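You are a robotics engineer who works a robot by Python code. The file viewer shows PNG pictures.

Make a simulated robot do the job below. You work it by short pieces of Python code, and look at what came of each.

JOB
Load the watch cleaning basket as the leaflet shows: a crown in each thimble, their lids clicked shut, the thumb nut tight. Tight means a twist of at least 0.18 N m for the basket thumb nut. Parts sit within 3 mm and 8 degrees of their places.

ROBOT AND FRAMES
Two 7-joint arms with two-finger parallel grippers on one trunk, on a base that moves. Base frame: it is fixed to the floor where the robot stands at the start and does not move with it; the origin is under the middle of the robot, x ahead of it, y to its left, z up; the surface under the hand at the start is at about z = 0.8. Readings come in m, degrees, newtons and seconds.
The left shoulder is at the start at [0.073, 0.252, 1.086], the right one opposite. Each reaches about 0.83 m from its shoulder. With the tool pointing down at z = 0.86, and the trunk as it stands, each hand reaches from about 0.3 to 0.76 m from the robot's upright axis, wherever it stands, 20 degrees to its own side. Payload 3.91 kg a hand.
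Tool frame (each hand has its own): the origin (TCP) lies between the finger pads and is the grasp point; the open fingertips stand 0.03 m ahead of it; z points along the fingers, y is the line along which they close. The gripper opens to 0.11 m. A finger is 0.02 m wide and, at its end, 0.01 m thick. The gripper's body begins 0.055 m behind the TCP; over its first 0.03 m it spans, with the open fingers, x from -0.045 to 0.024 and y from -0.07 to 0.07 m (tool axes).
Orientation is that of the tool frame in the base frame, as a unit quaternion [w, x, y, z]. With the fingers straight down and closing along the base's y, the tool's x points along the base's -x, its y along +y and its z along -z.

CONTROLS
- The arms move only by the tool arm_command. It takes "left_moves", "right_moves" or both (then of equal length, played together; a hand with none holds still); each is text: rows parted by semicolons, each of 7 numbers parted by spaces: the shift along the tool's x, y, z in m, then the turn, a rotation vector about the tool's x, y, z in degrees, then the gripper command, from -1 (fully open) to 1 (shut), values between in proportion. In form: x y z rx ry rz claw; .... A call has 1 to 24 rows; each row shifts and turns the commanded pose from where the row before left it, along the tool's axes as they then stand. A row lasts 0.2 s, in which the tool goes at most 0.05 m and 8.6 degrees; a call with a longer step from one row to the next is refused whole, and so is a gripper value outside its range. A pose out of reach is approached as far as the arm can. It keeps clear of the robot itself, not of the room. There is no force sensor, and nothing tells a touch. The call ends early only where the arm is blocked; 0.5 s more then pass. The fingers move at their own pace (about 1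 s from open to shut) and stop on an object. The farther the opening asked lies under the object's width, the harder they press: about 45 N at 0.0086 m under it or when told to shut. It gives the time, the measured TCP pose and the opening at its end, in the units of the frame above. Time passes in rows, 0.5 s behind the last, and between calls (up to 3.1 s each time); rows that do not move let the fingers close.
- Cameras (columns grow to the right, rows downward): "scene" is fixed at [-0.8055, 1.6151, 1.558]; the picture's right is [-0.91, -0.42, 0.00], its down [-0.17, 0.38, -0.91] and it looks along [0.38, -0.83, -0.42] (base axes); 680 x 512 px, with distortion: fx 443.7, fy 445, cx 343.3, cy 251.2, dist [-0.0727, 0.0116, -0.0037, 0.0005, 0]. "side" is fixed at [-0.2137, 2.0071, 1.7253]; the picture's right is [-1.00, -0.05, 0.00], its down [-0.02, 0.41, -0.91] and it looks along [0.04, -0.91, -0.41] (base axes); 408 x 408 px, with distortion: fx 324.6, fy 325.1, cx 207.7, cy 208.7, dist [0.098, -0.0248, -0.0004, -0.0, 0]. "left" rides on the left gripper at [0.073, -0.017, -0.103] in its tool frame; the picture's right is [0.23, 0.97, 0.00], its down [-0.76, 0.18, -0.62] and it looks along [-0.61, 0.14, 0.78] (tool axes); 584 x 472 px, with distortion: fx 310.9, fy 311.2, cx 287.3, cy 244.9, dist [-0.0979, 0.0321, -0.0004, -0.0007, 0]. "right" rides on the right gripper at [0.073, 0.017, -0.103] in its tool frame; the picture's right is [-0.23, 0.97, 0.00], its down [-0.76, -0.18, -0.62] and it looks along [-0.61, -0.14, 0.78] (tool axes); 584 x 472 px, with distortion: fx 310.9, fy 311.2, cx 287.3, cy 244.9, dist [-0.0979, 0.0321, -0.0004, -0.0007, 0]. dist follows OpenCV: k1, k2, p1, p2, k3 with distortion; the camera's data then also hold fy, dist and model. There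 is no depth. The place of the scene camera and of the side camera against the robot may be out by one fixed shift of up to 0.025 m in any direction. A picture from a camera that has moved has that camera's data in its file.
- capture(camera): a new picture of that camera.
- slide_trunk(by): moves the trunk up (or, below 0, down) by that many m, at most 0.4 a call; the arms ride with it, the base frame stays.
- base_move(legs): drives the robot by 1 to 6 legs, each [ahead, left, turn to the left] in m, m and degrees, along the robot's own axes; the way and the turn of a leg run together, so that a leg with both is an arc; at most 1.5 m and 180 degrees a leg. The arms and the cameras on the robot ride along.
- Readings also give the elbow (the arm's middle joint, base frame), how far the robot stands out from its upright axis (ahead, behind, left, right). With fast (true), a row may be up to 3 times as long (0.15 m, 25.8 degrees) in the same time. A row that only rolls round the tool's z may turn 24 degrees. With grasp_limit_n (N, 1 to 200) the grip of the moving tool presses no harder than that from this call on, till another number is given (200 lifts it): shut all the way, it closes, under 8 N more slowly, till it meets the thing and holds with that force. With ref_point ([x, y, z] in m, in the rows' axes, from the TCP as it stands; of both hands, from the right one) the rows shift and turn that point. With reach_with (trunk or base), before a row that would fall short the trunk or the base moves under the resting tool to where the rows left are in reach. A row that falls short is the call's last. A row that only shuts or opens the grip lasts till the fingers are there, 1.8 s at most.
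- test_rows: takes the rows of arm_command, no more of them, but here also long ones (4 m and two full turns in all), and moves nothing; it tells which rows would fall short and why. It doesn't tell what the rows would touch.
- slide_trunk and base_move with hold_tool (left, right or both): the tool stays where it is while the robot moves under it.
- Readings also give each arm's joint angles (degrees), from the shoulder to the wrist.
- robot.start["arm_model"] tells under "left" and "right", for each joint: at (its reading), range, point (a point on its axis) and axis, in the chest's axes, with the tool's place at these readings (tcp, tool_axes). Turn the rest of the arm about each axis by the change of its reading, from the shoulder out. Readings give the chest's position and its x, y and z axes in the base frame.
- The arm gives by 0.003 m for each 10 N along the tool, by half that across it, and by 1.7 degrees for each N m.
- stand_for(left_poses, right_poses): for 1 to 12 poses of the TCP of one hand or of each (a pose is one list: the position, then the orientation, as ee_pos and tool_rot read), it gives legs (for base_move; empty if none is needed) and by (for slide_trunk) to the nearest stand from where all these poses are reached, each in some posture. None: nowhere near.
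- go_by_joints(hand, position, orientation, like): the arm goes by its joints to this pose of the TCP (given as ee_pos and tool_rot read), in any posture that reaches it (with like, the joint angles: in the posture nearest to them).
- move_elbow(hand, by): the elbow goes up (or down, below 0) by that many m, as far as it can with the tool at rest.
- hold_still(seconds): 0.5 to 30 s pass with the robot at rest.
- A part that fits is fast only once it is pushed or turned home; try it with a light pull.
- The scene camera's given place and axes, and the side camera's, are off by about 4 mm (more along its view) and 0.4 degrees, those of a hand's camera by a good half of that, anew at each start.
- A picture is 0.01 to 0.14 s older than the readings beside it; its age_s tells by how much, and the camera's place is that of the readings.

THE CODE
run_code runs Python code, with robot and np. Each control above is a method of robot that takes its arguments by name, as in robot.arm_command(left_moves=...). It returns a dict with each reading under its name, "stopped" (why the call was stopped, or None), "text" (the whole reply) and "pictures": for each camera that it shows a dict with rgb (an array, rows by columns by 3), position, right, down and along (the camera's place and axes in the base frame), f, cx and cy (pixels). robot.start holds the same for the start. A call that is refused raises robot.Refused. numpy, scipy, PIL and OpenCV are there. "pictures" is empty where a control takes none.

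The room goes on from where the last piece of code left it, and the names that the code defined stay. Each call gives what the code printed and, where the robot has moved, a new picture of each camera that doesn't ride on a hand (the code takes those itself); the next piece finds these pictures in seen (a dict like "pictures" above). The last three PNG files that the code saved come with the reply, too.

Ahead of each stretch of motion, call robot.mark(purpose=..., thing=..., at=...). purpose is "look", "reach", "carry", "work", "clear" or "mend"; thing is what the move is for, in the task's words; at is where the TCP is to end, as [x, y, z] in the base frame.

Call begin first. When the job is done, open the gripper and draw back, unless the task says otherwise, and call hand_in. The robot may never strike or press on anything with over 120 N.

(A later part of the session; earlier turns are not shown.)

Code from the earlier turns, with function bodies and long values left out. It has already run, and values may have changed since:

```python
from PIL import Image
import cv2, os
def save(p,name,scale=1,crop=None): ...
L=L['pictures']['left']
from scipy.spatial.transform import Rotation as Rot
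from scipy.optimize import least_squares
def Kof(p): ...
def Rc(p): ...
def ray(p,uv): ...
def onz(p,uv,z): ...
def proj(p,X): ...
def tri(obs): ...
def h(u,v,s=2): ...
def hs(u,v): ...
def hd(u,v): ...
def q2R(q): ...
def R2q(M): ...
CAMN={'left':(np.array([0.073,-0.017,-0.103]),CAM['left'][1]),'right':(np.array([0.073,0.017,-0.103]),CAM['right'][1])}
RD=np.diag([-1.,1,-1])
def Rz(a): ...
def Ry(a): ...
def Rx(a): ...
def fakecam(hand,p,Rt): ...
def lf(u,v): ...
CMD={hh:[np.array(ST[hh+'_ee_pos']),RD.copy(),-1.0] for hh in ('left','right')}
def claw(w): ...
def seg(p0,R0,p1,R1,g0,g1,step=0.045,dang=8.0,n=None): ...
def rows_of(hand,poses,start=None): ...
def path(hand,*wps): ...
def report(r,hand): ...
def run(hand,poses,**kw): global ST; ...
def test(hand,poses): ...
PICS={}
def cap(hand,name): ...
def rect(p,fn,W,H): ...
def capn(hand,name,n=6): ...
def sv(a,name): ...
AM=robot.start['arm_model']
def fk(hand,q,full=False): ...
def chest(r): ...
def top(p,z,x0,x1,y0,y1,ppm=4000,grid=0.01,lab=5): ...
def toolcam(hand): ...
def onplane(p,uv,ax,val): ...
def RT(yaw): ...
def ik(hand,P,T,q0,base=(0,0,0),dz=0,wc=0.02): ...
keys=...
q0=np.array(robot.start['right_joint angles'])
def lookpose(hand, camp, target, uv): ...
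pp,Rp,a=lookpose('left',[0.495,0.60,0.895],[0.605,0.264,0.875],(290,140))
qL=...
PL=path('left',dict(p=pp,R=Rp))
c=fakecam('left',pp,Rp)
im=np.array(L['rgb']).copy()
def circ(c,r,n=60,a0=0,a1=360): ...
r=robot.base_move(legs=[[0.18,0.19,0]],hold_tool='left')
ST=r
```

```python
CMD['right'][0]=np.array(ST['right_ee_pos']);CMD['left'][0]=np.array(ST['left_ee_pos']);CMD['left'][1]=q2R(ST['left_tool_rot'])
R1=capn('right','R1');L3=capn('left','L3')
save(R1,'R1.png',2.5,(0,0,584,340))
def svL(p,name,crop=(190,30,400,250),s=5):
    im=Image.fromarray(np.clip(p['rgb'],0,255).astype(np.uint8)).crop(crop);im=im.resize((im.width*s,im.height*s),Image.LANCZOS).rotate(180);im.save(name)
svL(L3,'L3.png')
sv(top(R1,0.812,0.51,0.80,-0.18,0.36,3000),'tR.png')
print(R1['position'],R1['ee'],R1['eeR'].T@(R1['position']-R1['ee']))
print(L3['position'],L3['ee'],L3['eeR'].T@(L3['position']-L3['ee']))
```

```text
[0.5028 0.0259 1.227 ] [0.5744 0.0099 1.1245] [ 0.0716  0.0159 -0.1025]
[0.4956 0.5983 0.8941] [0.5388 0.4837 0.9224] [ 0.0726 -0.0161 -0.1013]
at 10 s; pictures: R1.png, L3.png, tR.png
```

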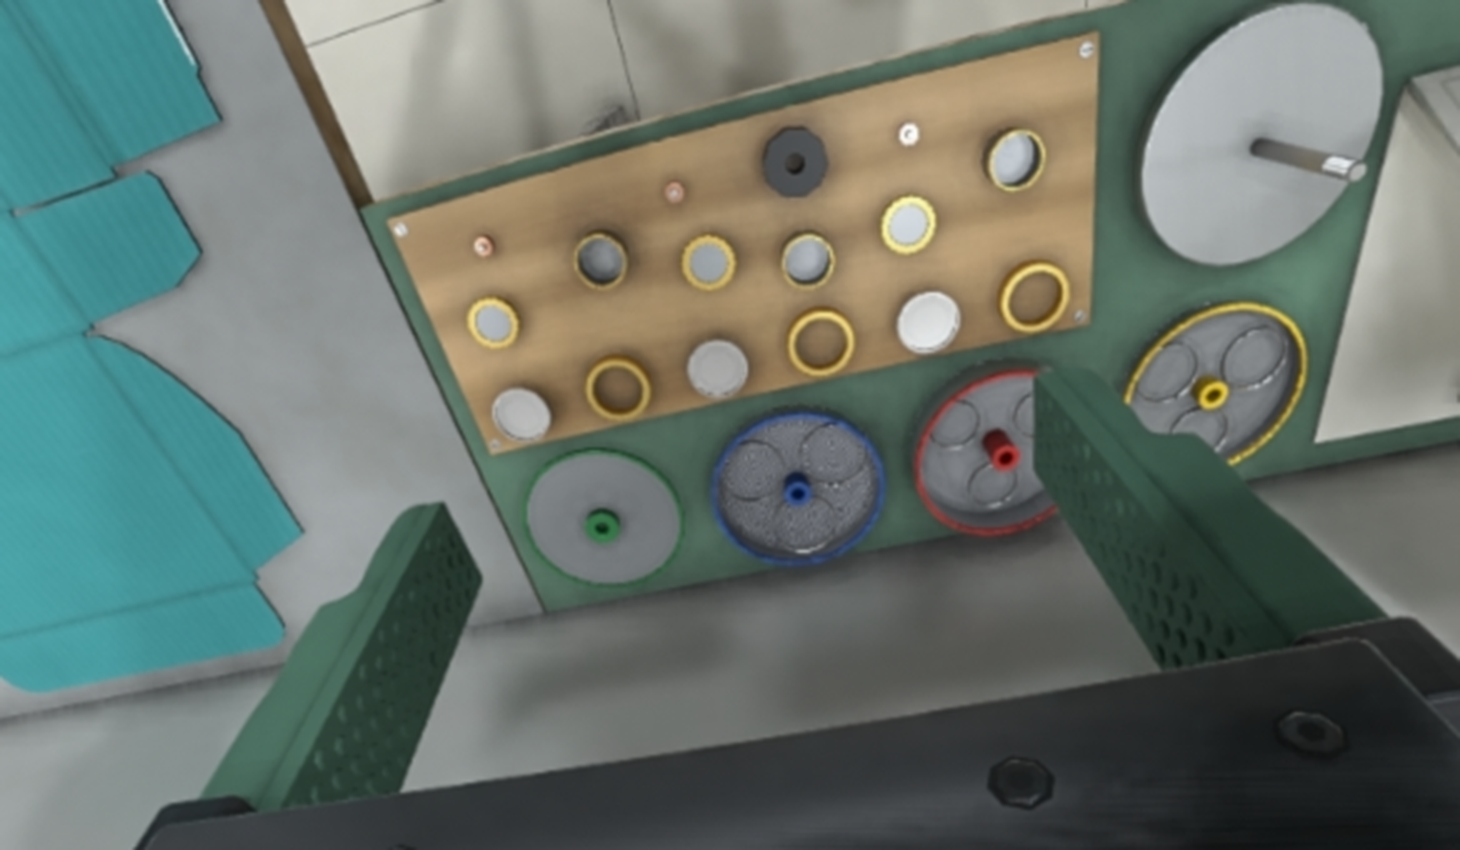

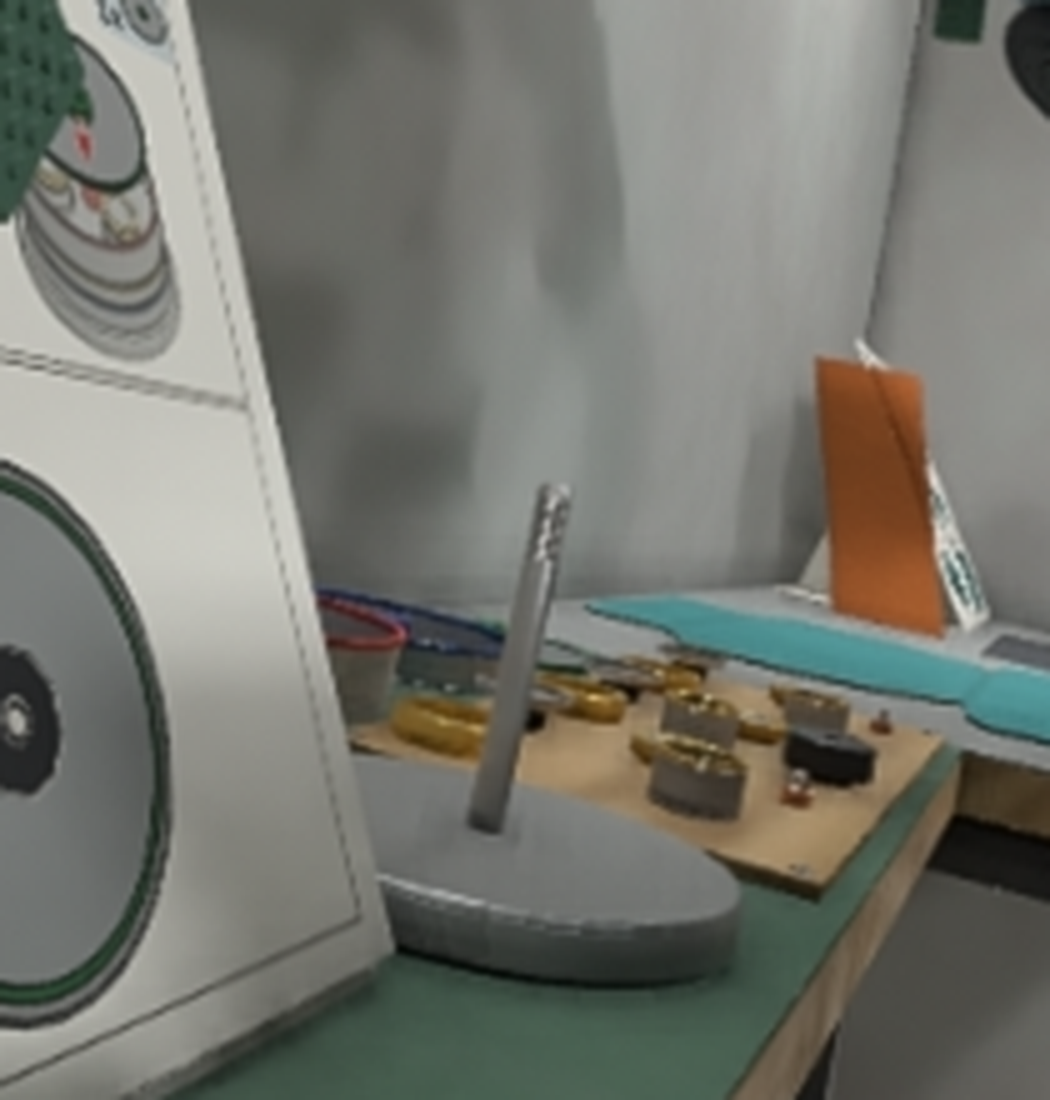

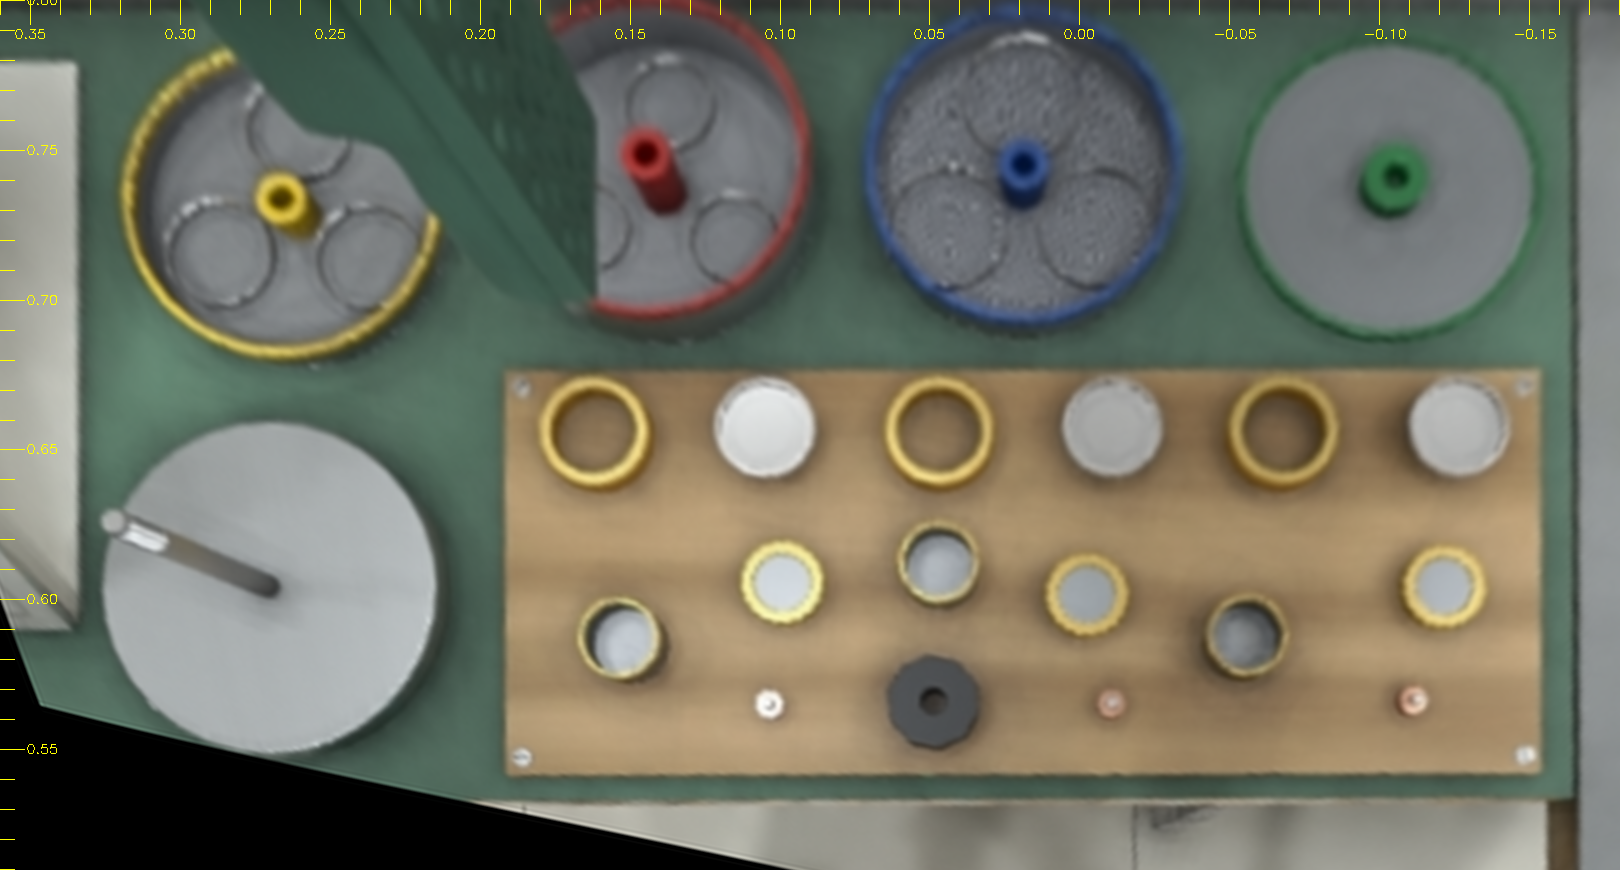

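```python
from scipy.ndimage import map_coordinates,gaussian_filter1d
def gmask(hand,w):
    c=toolcam(hand);m=np.zeros((472,584),np.uint8)
    def box(x0,x1,y0,y1,z0,z1):
        P=np.array([[x,y,z] for x in(x0,x1) for y in(y0,y1) for z in(z0,z1)])
        cv2.fillConvexPoly(m,cv2.convexHull(proj(c,P).round().astype(np.int32)),1)
    for s in(-1,1):
        box(-.012,.012,s*(w/2-.002),s*(w/2+.010),-.01,.031);box(-.012,.012,s*(w/2-.002),s*(w/2+.015),-.06,0.0)
    box(-.03,.026,-.055,.055,-.075,-.054)
    m[335:]=1
    return m
SC={'gray':lambda a:a.mean(-1),
    'red':lambda a:a[...,0]-(a[...,1]+a[...,2])/2,
    'blue':lambda a:a[...,2]-(a[...,0]+a[...,1])/2,
    'yel':lambda a:(a[...,0]+a[...,1])/2-a[...,2],
    'grn':lambda a:a[...,1]-(a[...,0]+a[...,2])/2,
    'R':lambda a:a[...,0],'G':lambda a:a[...,1],'B':lambda a:a[...,2],
    'nR':lambda a:-a[...,0],'nB':lambda a:-a[...,2],'dark':lambda a:-a.mean(-1),'max':lambda a:a.max(-1)}
def edges(p,c,r,score,mode,win=4,n=72,a0=0,a1=360,thr=4,usemask=True,sig=0.6):
    """mode: 'ridge' peak of score, 'out' score falls outward, 'in' score rises outward"""
    img=SC[score](np.asarray(p['rgb'],float))
    t=np.radians(np.linspace(a0,a1,n,endpoint=(a1-a0)<360))
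    P=lambda tt,rr:np.stack([c[0]+rr*np.cos(tt),c[1]+rr*np.sin(tt),c[2]+0*tt],1)
    uv=proj(p,P(t,r));tg=proj(p,P(t+.01,r))-proj(p,P(t-.01,r));tg/=np.linalg.norm(tg,axis=1)[:,None]
    nr=np.stack([tg[:,1],-tg[:,0]],1);nr*=np.sign(((proj(p,P(t,r*1.05))-uv)*nr).sum(1))[:,None]
    s=np.arange(-win-2,win+2.01,.25);prof=0
    for o in(-.7,0,.7):
        Q=uv[:,None]+nr[:,None]*s[None,:,None]+tg[:,None]*o
        prof=prof+map_coordinates(img,[Q[...,1],Q[...,0]],order=3,mode='nearest')/3
    if mode=='ridge': g=gaussian_filter1d(prof,sig*4,axis=1);g=g-gaussian_filter1d(prof,sig*4*4,axis=1)
    else: g=gaussian_filter1d(prof,sig*4,axis=1,order=1)*4*(1 if mode=='in' else -1)
    m=gmask(p['hand'],p['w']) if usemask else np.zeros((472,584))
    out=[]
    for i in range(len(t)):
        u,v=uv[i]
        if not(3<u<580 and 3<v<468) or m[int(v),int(u)]: continue
        k=8+np.argmax(g[i,8:-8])
        if k==8 or k==len(s)-9 or g[i,k]<thr: continue
        d=(g[i,k-1]-g[i,k+1])/(2*(g[i,k-1]-2*g[i,k]+g[i,k+1]))
        out.append(uv[i]+nr[i]*(s[k]+d*.25))
    return np.array(out).reshape(-1,2)
def normpts(p,uv):
    if len(uv)==0: return np.zeros((0,3))
    n=cv2.undistortPointsIter(np.asarray(uv,float).reshape(-1,1,2),Kof(p),np.array(p['dist'],float),None,None,(3,100,1e-9))[:,0]
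    return np.c_[n,np.ones(len(n))]
def circres(o,M,npts,c,r,f=311.):
    d=npts@M.T;s=(c[2]-o[2])/d[:,2];X=o+d*s[:,None];e=X[:,:2]-c[:2];rho=np.linalg.norm(e,axis=1);u=e/rho[:,None]
    J=[(s[:,None]*(M[:,k][None]-d*(M[2,k]/d[:,2])[:,None]))[:,:2] for k in(0,1)]
    g=np.hypot((J[0]*u).sum(1),(J[1]*u).sum(1))
    return (rho-r)/g*f
def fitc(pics,c,r,score,mode,free='xyzr',wins=(6,3,2),**kw):
    x=np.r_[c,r].astype(float);idx=['xyzr'.index(k) for k in free]
    for w in wins:
        E=[edges(p,x[:3],x[3],score,mode,win=w,**kw) for p in pics];N=[normpts(p,e) for p,e in zip(pics,E)]
        def f(v):
            y=x.copy();y[idx]=v/1000
            return np.concatenate([circres(np.array(p['position']),Rc(p),n,y[:3],y[3]) for p,n in zip(pics,N) if len(n)])
        s=least_squares(f,x[idx]*1000,loss='cauchy',f_scale=.4 if w<4 else 1.);x[idx]=s.x/1000
    return x,E,np.median(np.abs(s.fun))*1.48
def show(p,center,half,name=None,circles=(),pts=(),s=None,lines=()):
    u,v=proj(p,center)[0] if len(center)==3 else center
    s=s or max(2,int(450/half));u0=int(round(u-half));v0=int(round(v-half))
    M=np.array([[s,0,-u0*s+(s-1)/2],[0,s,-v0*s+(s-1)/2]],float)
    im=np.clip(cv2.warpAffine(np.asarray(p['rgb'],np.float32),M,(2*half*s,2*half*s),flags=cv2.INTER_CUBIC),0,255).astype(np.uint8).copy()
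    T=lambda q:((np.asarray(q)@M[:,:2].T+M[:,2])*16).round().astype(np.int32)
    for cc in circles:
        for q in T(proj(p,circ(cc[:3],cc[3],49))): cv2.circle(im,tuple(map(int,q)),20,(255,0,255),-1,cv2.LINE_AA,4)
    for l in lines: cv2.polylines(im,[T(proj(p,l))],False,(0,255,255),1,cv2.LINE_AA,4)
    for e in pts:
        if len(e):
            for q in T(e): cv2.circle(im,tuple(map(int,q)),20,(0,255,0),-1,cv2.LINE_AA,4)
    if name: sv(im,name)
    return im
F={}
defs={'blue':([.735,.018,.826],.05,'blue','ridge'),'red':([.731,.137,.836],.05,'red','ridge'),'yel':([.725,.258,.82],.05,'yel','ridge'),'grn':([.735,-.104,.81],.049,'nR','ridge'),'base':([.604,.265,.816],.054,'R','out')}
for k,(c,r_,sc,md) in defs.items():
    for nm in ('L0','R0b','R1','L1','L3'):
        try:
            x,E,rm=fitc([PICS[nm]],c,r_,sc,md,free='xyr')
            print(k,nm,x,len(E[0]),round(rm,2))
        except Exception as e: pass
```

```text
blue L0 [0.734  0.0183 0.826  0.049 ] 12 0.03
blue R0b [0.7248 0.0094 0.826  0.0415] 6 0.02
blue R1 [0.7368 0.019  0.826  0.0495] 72 0.06
blue L1 [0.7372 0.022  0.826  0.0506] 13 0.04
red L0 [0.7309 0.1365 0.836  0.0489] 37 0.05
red R1 [0.7342 0.1376 0.836  0.0495] 36 0.06
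red L1 [0.7352 0.1431 0.836  0.0495] 43 0.05
yel L0 [0.7277 0.2572 0.82   0.0497] 45 0.07
yel R0b [0.724  0.2586 0.82   0.0498] 20 0.09
yel R1 [0.7292 0.2614 0.82   0.0502] 50 0.08
yel L1 [0.7313 0.262  0.82   0.05  ] 38 0.06
grn L0 [ 0.7366 -0.1049  0.81    0.0504] 32 0.1
grn R0b [ 0.7318 -0.1065  0.81    0.0497] 29 0.06
grn R1 [ 0.7383 -0.1037  0.81    0.0503] 72 0.1
grn L3 [ 0.8082 -1.552   0.81    1.4768] 16 1.01
base L0 [0.6037 0.2631 0.816  0.0541] 72 0.1
base R0b [0.5988 0.269  0.816  0.057 ] 17 0.09
base R1 [0.603  0.2678 0.816  0.0547] 64 0.14
base L3 [0.6095 0.2697 0.816  0.0601] 36 0.39
at 10 s; pictures: none, as the robot has not moved
```

```python
def smooth(hand,p1,R1=None,g1=None,via=None,vmax=0.045,amax=8.0,n=None,gspan=(0,1)):
    """eased path, optionally a Bezier through control points 'via'"""
    p0,R0,g0=CMD[hand];R1=R0 if R1 is None else R1;g1=g0 if g1 is None else g1
    C=[p0]+[np.array(v,float) for v in (via or [])]+[np.array(p1,float)]
    def bez(t):
        Q=[c.copy() for c in C]
        while len(Q)>1: Q=[a+(b-a)*t for a,b in zip(Q[:-1],Q[1:])]
        return Q[0]
    T=np.linspace(0,1,201);B=np.array([bez(t) for t in T]);sl=np.r_[0,np.cumsum(np.linalg.norm(np.diff(B,axis=0),axis=1))]
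    rv=Rot.from_matrix(R0.T@R1).as_rotvec(degrees=True);ang=np.linalg.norm(rv)
    for m in range(n or 1,80):
        w=np.minimum(1,np.minimum(np.arange(1,m+1)*.6,np.arange(m,0,-1)*.4));s=np.cumsum(w)/w.sum()
        if (w.max()/w.sum())*sl[-1]<=vmax and (w.max()/w.sum())*ang<=amax: break
    out=[]
    for si in s:
        t=np.interp(si*sl[-1],sl,T) if sl[-1]>1e-9 else si
        gi=np.clip((si-gspan[0])/(gspan[1]-gspan[0]),0,1)
        out.append((bez(t),R0@Rot.from_rotvec(rv*si,degrees=True).as_matrix(),g0+(g1-g0)*gi))
    return out
P=smooth('right',[0.735,0.018,0.89],RD,claw(0.036),via=[[0.70,0.016,1.02]]);print(len(P));test('right',P)
robot.mark(purpose='reach',thing='blue tray',at=[0.735,0.018,0.85])
r=run('right',P)
R2=capn('right','R2');L4=capn('left','L4');save(R2,'R2.png',2.5,(0,0,584,340));svL(L4,'L4.png')
print(R2['position'],R2['eeR'].T@(R2['position']-R2['ee']),R2['position']-RD@CAMN['right'][0])
```

```text
8
every row is in reach
right t=12.5 pos [0.7362 0.017  0.8905] err mm [ 1.2 -1.   0.5] rot err [ 0.34 -0.11  0.  ] w 0.0356 stopped None q [122.8, 34.4, -93.2, 92.1, -88.4, 87.6, -122.3]
[0.6644 0.0327 0.9916] [ 0.0716  0.0163 -0.1011] [0.7374 0.0157 0.8886]
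at 12 s; pictures: scene, side, R2.png, L4.png
```

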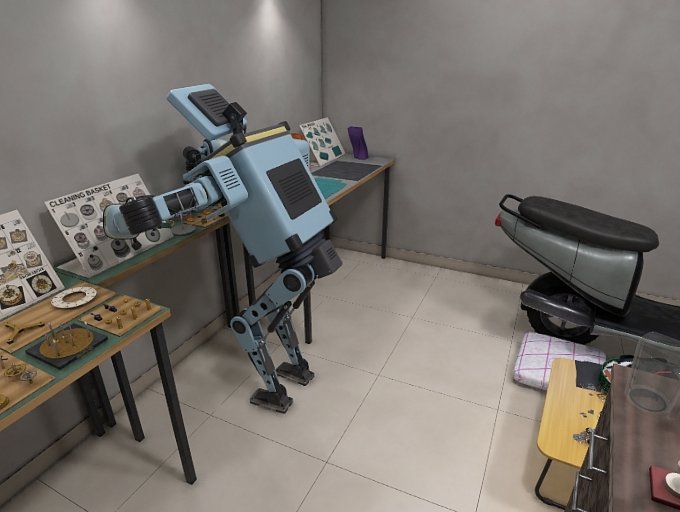

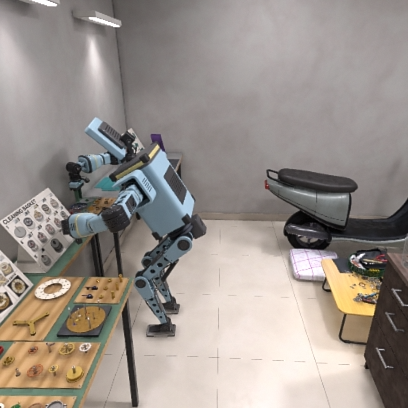

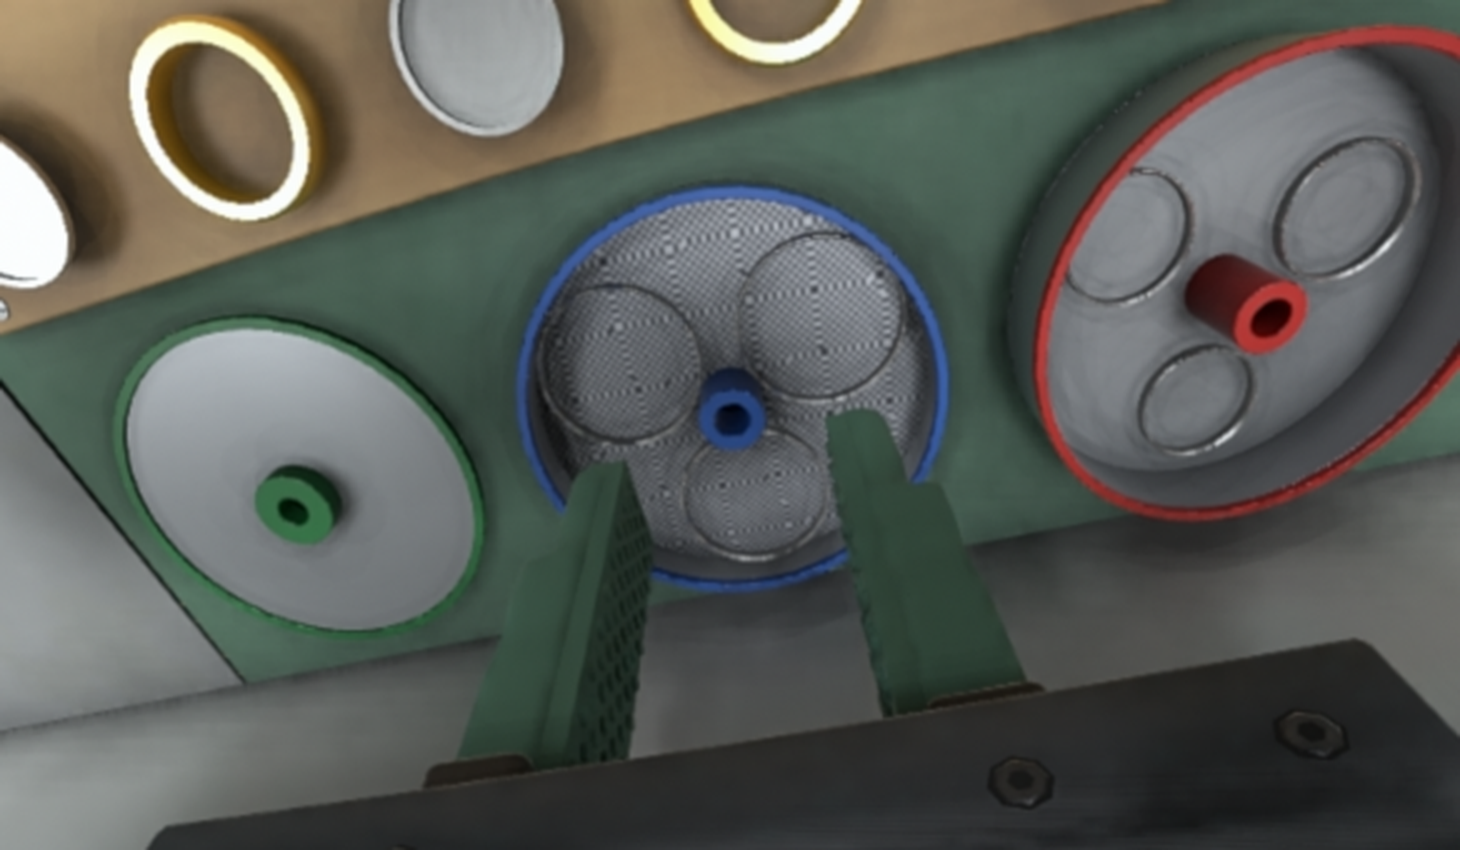

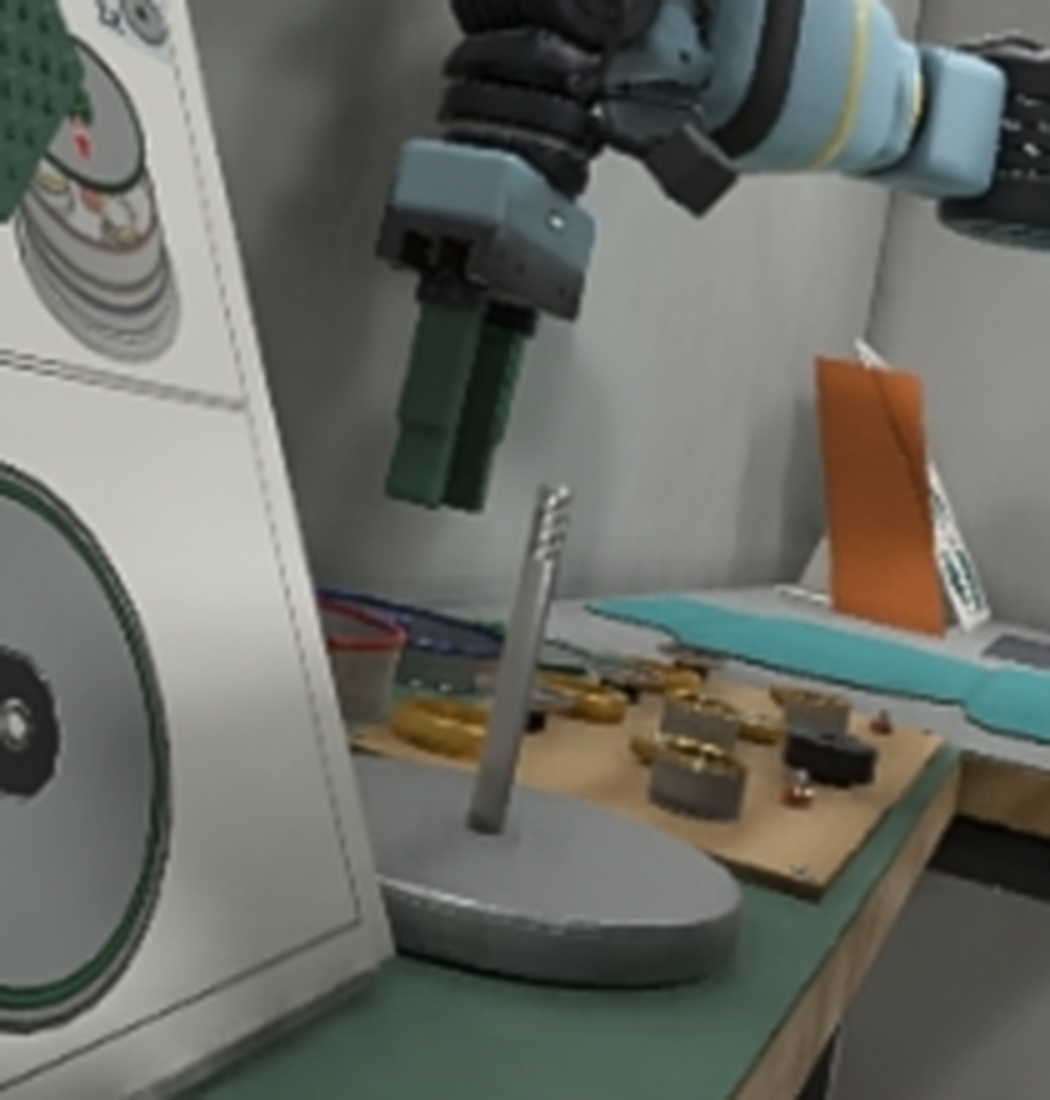

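```python
def zoom(p,u0,v0,w,hh,s,step=5,gain=1.0):
    M=np.array([[s,0,-u0*s+(s-1)/2],[0,s,-v0*s+(s-1)/2]],float)
    im=np.clip(cv2.warpAffine(np.asarray(p['rgb'],np.float32),M,(w*s,hh*s),flags=cv2.INTER_CUBIC)*gain,0,255).astype(np.uint8).copy()
    for u in range(u0,u0+w):
        if u%step==0:
            x=int((u-u0)*s+(s-1)/2);cv2.line(im,(x,0),(x,8),(255,255,0),1)
            if u%(2*step)==0: cv2.putText(im,str(u),(x-13,22),0,.42,(255,255,0),1)
    for v in range(v0,v0+hh):
        if v%step==0:
            y=int((v-v0)*s+(s-1)/2);cv2.line(im,(0,y),(8,y),(255,255,0),1)
            if v%(2*step)==0: cv2.putText(im,str(v),(10,y+4),0,.42,(255,255,0),1)
    return im
a=np.hstack([zoom(R2,200,175,70,70,10,gain=1.6),zoom(R2,320,155,70,70,10,gain=1.6)])
b=np.hstack([zoom(R1,130,190,70,70,10,gain=1.6),zoom(R1,405,138,70,70,10,gain=1.6)])
sv(np.vstack([a,b]),'f.png')
sv(zoom(L4,270,90,70,70,14),'f2.png')
```

```text
at 12 s; pictures: f.png, f2.png
```

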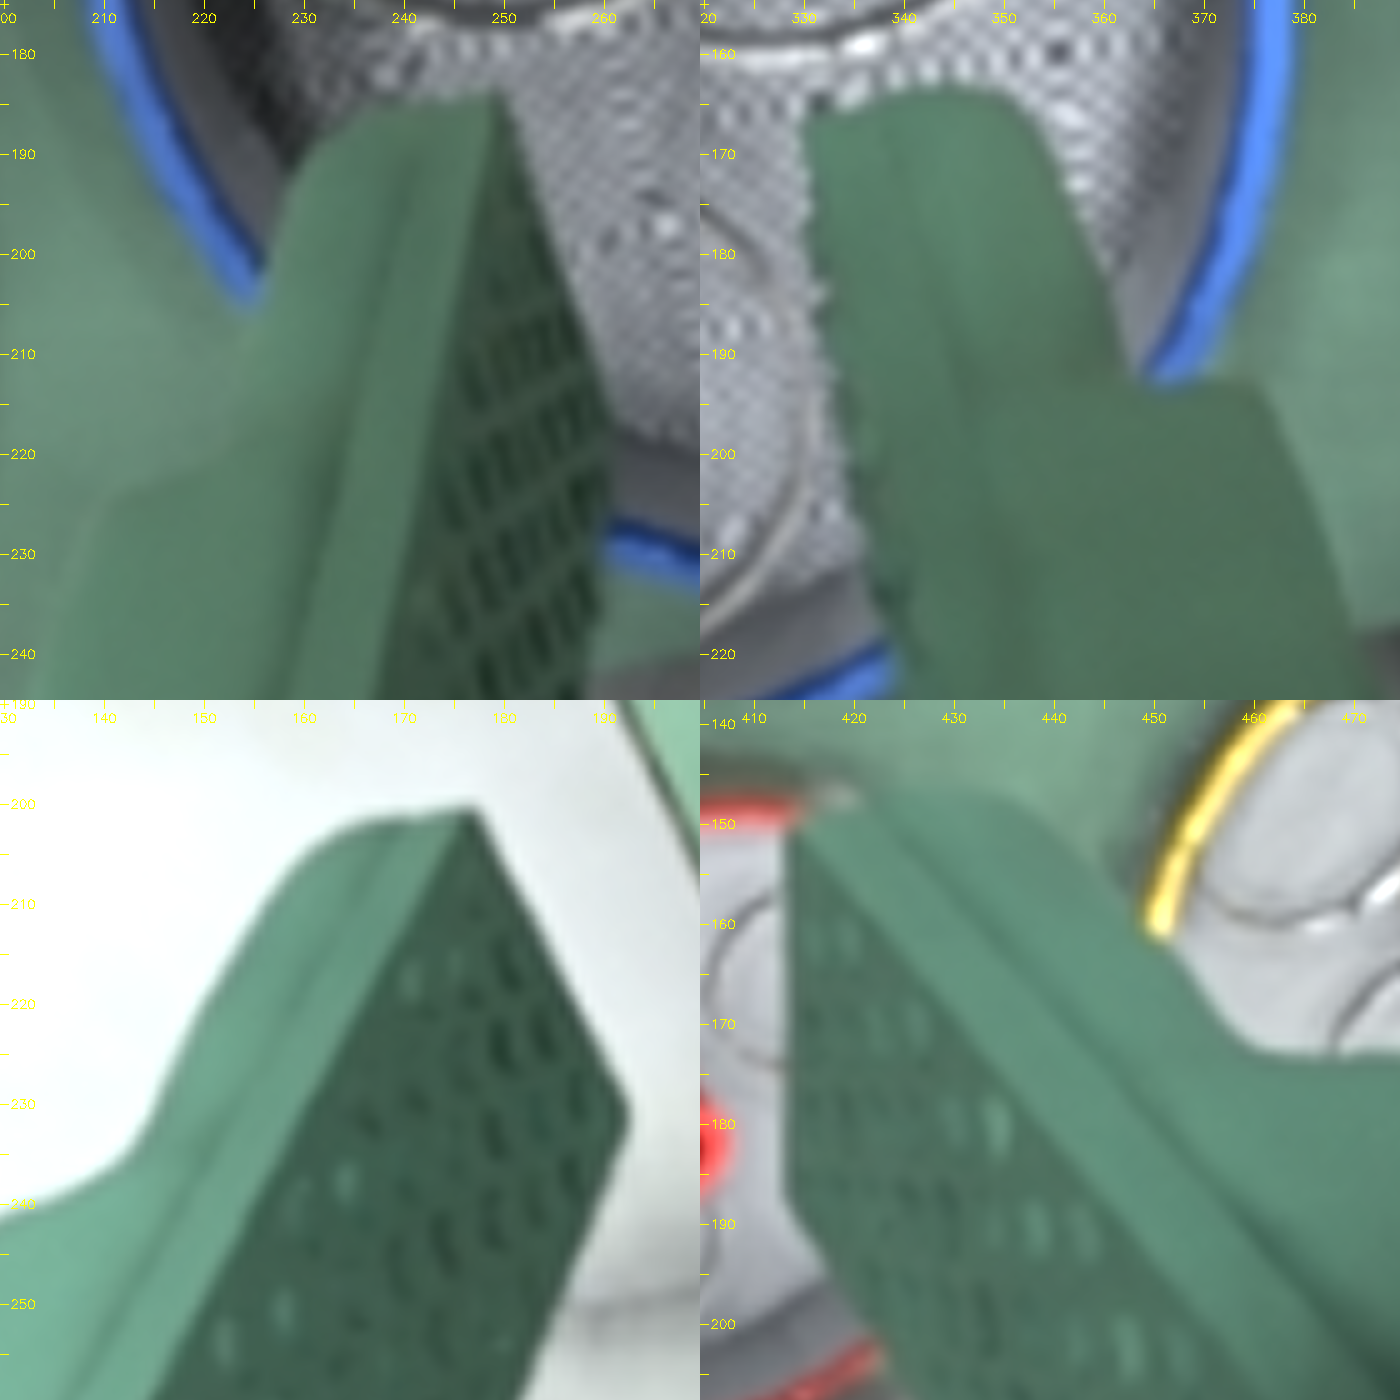

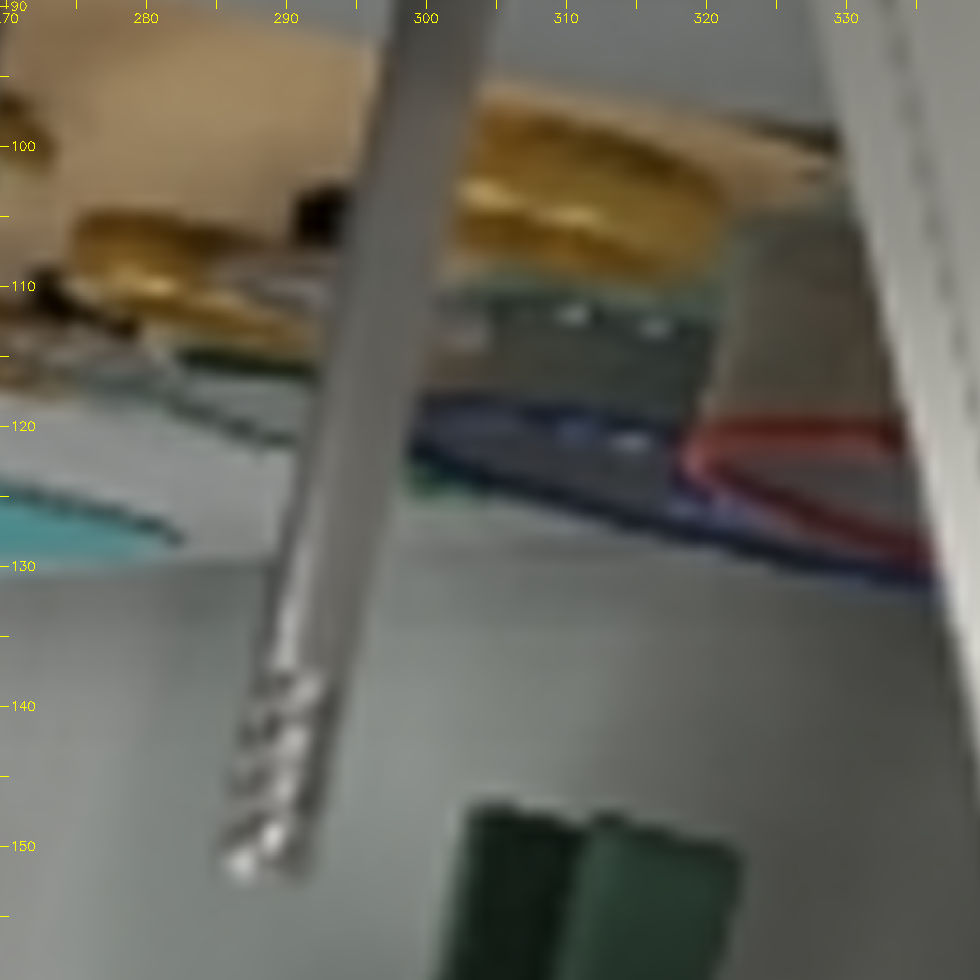

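```python
PAD={'right':[((249.6,183.7),1,-1,.0356),((261.3,217.5),-1,-1,.0356),((329.8,166.3),1,1,.0356),((177.3,199.8),1,-1,.11),((192.8,231.0),-1,-1,.11),((413.0,149.8),1,1,.11),((412.9,188.0),-1,1,.11)]}
# given mounts (mean over pictures)
def givenmount(hand,names):
    ts=[PICS[n]['eeR'].T@(PICS[n]['position']-PICS[n]['ee']) for n in names]
    Ms=Rot.from_matrix([PICS[n]['eeR'].T@Rc(PICS[n]) for n in names]);
    print(np.array(ts),(Ms*Ms.mean().inv()).as_rotvec(degrees=True))
    return np.mean(ts,0),Ms.mean().as_matrix()
GM={'right':givenmount('right',['R0','R1','R2']),'left':givenmount('left',['L0','L1','L2','L3'])}
print(GM)
def mkcam(o,M):
    c={k:L[k] for k in('f','fy','cx','cy','dist')};c['position']=o;c['right'],c['down'],c['along']=M[:,0],M[:,1],M[:,2];return c
def fpad(x,hand='right'):
    c=mkcam(GM[hand][0]+x[:3]/1000,Rot.from_rotvec(x[3:6],degrees=True).as_matrix()@GM[hand][1])
    return np.r_[np.concatenate([proj(c,[sx*x[6]/1000,sy*(w/2+x[7]/1000),.03])[0]-uv for uv,sx,sy,w in PAD[hand]])/.3,x[3:6]/.25]
s=least_squares(fpad,np.r_[np.zeros(6),10,0]);print(s.x,s.fun.round(1),np.sqrt(np.diag(np.linalg.inv(s.jac.T@s.jac))))
sv(np.vstack([np.hstack([zoom(R1,422,8,24,24,16,2),zoom(R1,420,114,24,24,16,2),zoom(R1,148,80,24,24,16,2),zoom(R1,186,166,24,24,16,2)])]),'scr.png')
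```

```text
[[ 0.0725  0.0167 -0.1011]
 [ 0.0716  0.0159 -0.1025]
 [ 0.0716  0.0163 -0.1011]] [[ 0.0542  0.0294  0.0128]
 [-0.0979 -0.0372 -0.0302]
 [ 0.0438  0.0078  0.0174]]
[[ 0.0746 -0.017  -0.1038]
 [ 0.0725 -0.0173 -0.1049]
 [ 0.0729 -0.0175 -0.101 ]
 [ 0.0726 -0.0161 -0.1013]] [[-0.0283 -0.0318 -0.0094]
 [ 0.068  -0.0158  0.0036]
 [-0.1548  0.0658  0.0788]
 [ 0.115  -0.0182 -0.0731]]
{'right': (array([ 0.0719,  0.0163, -0.1016]), array([[-0.2274, -0.7618, -0.6066],
       [ 0.9738, -0.1775, -0.142 ],
       [ 0.0005, -0.623 ,  0.7822]])), 'left': (array([ 0.0732, -0.017 , -0.1028]), array([[ 0.2265, -0.7621, -0.6066],
       [ 0.974 ,  0.177 ,  0.1414],
       [-0.0004, -0.6228,  0.7823]]))}
[-0.5866 -2.47    0.8884  0.0565  0.049   0.0283  9.6812  1.0546] [ 0.3 -0.4 -0.4 -0.4  0.3  0.8 -0.8 -0.   0.7  0.3  0.2 -0.2 -0.3 -0.1  0.2  0.2  0.1] [0.599  0.5283 0.5043 0.1712 0.2421 0.1029 0.0708 0.1325]
at 12 s; pictures: scr.png
```

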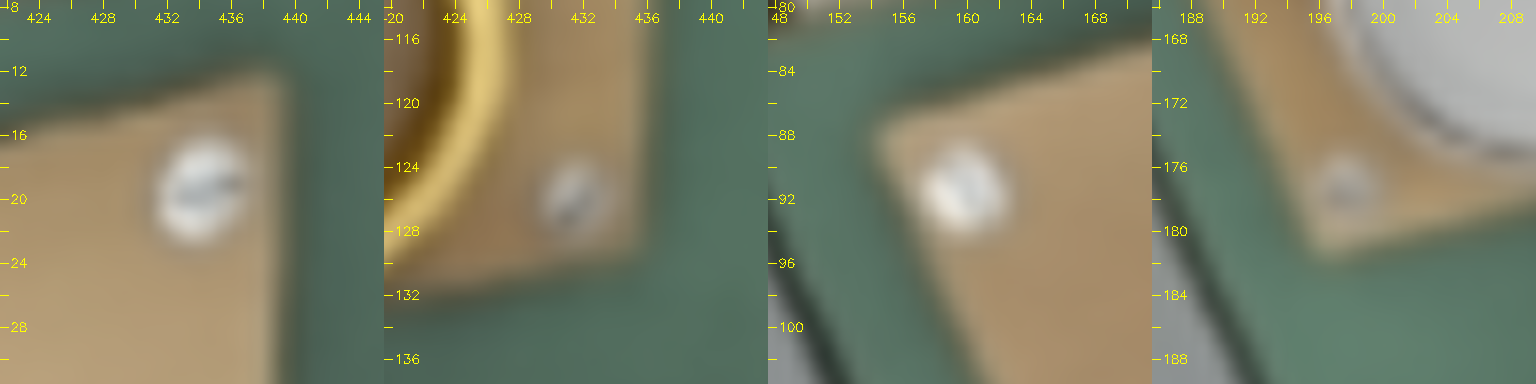

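```python
FE={}
def addf(n,c,r,sc,md,rk=None,zk=None,**kw): FE[n]=dict(x=np.r_[c,r].astype(float),sc=sc,md=md,rk=rk or n,zk=zk or n,kw=kw)
addf('blue',[.7368,.019,.826],.0495,'blue','ridge',rk='rim');addf('red',[.734,.1376,.836],.0495,'red','ridge',rk='rim');addf('yel',[.729,.261,.82],.0497,'yel','ridge',rk='rim')
addf('grn',[.738,-.1037,.81],.0503,'nR','ridge');addf('base',[.603,.267,.816],.0545,'R','out')
for i,uv in enumerate(((434.2,19.4),(431.5,126),(159.8,91.6),(197.6,177.5))): addf('scr%d'%i,onz(R1,uv,.812),.003,'yel','in',rk='scr',zk='scr',n=24)
for i,uv in enumerate(((1034,297),(821,342),(618,388))): addf('ring%d'%i,onz(R1,h(*uv,2.5),.820),.016,'gray','ridge',rk='ring',zk='ring',n=36)
for i,uv in enumerate(((1017,159),(807,259),(601,260))): addf('thim%d'%i,onz(R1,h(*uv,2.5),.825),.012,'R','ridge',rk='thim',zk='thim',n=36)
for i,uv in enumerate(((908,225),(708,262),(493,322))): addf('lid%d'%i,onz(R1,h(*uv,2.5),.816),.009,'yel','in',rk='lid',zk='lid',n=36)
for i,uv in enumerate(((928,321),(717,368),(521,414))): addf('disc%d'%i,onz(R1,h(*uv,2.5),.822),.016,'blue','out',rk='disc',zk='disc',n=36)
MC={'right':np.r_[s.x[:3],s.x[3:6]],'left':np.zeros(6)};ODO=np.zeros(3);PN={}
for n in PICS: PICS[n]['name']=n
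PRE=('L0','R0','R0b','L1','L2')
def campose(p,mc,pn,odo):
    Mg=Rc(p);Rt=Mg@GM[p['hand']][1].T
    o=np.array(p['position'])+Rt@mc[:3]/1000+pn[:3]/1000
    M=Rot.from_rotvec(pn[3:],degrees=True).as_matrix()@Rt@Rot.from_rotvec(mc[3:],degrees=True).as_matrix()@GM[p['hand']][1]
    if p['name'] in PRE:
        B=Rz(odo[2]);c0=np.array([.6,.1,0]);o=B@(o-c0)+c0+np.r_[odo[:2]/1000,0];M=B@M
    return o,M
def cor(n):
    p=PICS[n];p['name']=n;o,M=campose(p,MC[p['hand']],PN.get(n,np.zeros(6)),ODO);c=dict(p);c['position']=o;c['right'],c['down'],c['along']=M[:,0],M[:,1],M[:,2];return c
USE={'L0':'blue red yel grn base scr0 scr1 ring0 ring2 thim0 thim2 lid0 lid1 lid2 disc0 disc2'.split(),
     'R0b':'blue yel grn scr0 scr2 scr3 ring0 ring2 thim0 thim2 lid2 disc1 disc2'.split(),
     'R1':list(FE),'R2':'blue red grn ring1 ring2 disc1 scr3'.split(),'L1':['red','yel','blue']}
USE['R2'].remove('scr3')
OBS={}
def extract(names,win):
    for n in names:
        c=cor(n)
        for k in USE[n]:
            f=FE[k];e=edges(c,f['x'][:3],f['x'][3],f['sc'],f['md'],win=win,**f['kw']);OBS[n,k]=(e,normpts(c,e))
PTS={};POBS=[]
def BA(names,fs=.3,verbose=True):
    global ODO
    idx={};x0=[]
    def var(k,v):
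        if k not in idx: idx[k]=slice(len(x0),len(x0)+np.size(v));x0.extend(np.atleast_1d(v))
        return idx[k]
    for hh in MC: var(('mc',hh),MC[hh])
    var('odo',ODO);var('pad',PADX)
    used=[]
    for n in names:
        var(('pn',n),PN.get(n,np.zeros(6)))
        for k in USE[n]:
            if len(OBS[n,k][0])>=6:
                f=FE[k];var(('xy',f.get('ck',k)),f['x'][:2]*1000);var(('z',f['zk']),f['x'][2]*1000);var(('r',f['rk']),f['x'][3]*1000);used.append((n,k))
    for n,k,uv,sg in POBS:
        if n in names: var(('pt',k),PTS[k]*1000)
    def fun(x,parts=False):
        out=[];C={}
        for n in names: p=PICS[n];C[n]=campose(p,x[idx['mc',p['hand']]],x[idx['pn',n]],x[idx['odo']])
        for n,k in used:
            f=FE[k];c=np.r_[x[idx['xy',f.get('ck',k)]],x[idx['z',f['zk']]]]/1000
            e=circres(*C[n],OBS[n,k][1],c,x[idx['r',f['rk']]][0]/1000)
            out.append(e if parts else np.sign(e)*np.sqrt(np.log1p((e/fs)**2))*fs/.15*np.sqrt(6/len(e)))
        if parts: return out
        for n,k,uv,sg in POBS:
            if n in names: out.append((proj(mkcam(*C[n]),x[idx['pt',k]]/1000)[0]-uv)/sg)
        for hh in MC: out.append(x[idx['mc',hh]]/np.r_[2,2,2,.25,.25,.25])
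        out.append(x[idx['odo']]/np.r_[2,2,.15])
        for n in names: out.append(x[idx['pn',n]]/np.r_[.6,.6,.6,.08,.08,.08])
        out.append(fpad(np.r_[x[idx['mc','right']],x[idx['pad']]])[:-3])
        return np.concatenate(out)
    s=least_squares(fun,np.array(x0),max_nfev=30);x=s.x
    sd=np.sqrt(np.diag(np.linalg.pinv(s.jac.T@s.jac)))
    for hh in MC: MC[hh]=x[idx['mc',hh]]
    ODO=x[idx['odo']];PADX[:]=x[idx['pad']]
    for n in names: PN[n]=x[idx['pn',n]]
    for k in {k for n,k in used}:
        f=FE[k];f['x']=np.r_[x[idx['xy',f.get('ck',k)]],x[idx['z',f['zk']]],x[idx['r',f['rk']]]]/1000
    for k in PTS:
        if ('pt',k) in idx: PTS[k]=x[idx['pt',k]]/1000
    if verbose:
        for k in idx: print(k,x[idx[k]].round(2),'+-',sd[idx[k]].round(2))
        print({n+':'+k:(len(e),round(float(np.median(np.abs(e))),2)) for (n,k),e in zip(used,fun(x,True))})
PADX=s.x[6:8].copy()
NM=['L0','R0b','R1','R2','L1']
for w,fs in((5,1.5),(3,.6)):
    extract(NM,w);BA(NM,fs,False)
extract(NM,2);BA(NM)
```

```text
Traceback (most recent call last):
  File "code18", line 6, in <module>
    for i,uv in enumerate(((434.2,19.4),(431.5,126),(159.8,91.6),(197.6,177.5))): addf('scr%d'%i,onz(R1,uv,.812),.003,'yel','in',rk='scr',zk='scr',n=24)
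                                                                                  ~~~~^^^^^^^^^^^^^^^^^^^^^^^^^^^^^^^^^^^^^^^^^^^^^^^^^^^^^^^^^^^^^^^^^^
TypeError: addf() got multiple values for argument 'n'
at 12 s; pictures: none, as the robot has not moved
```

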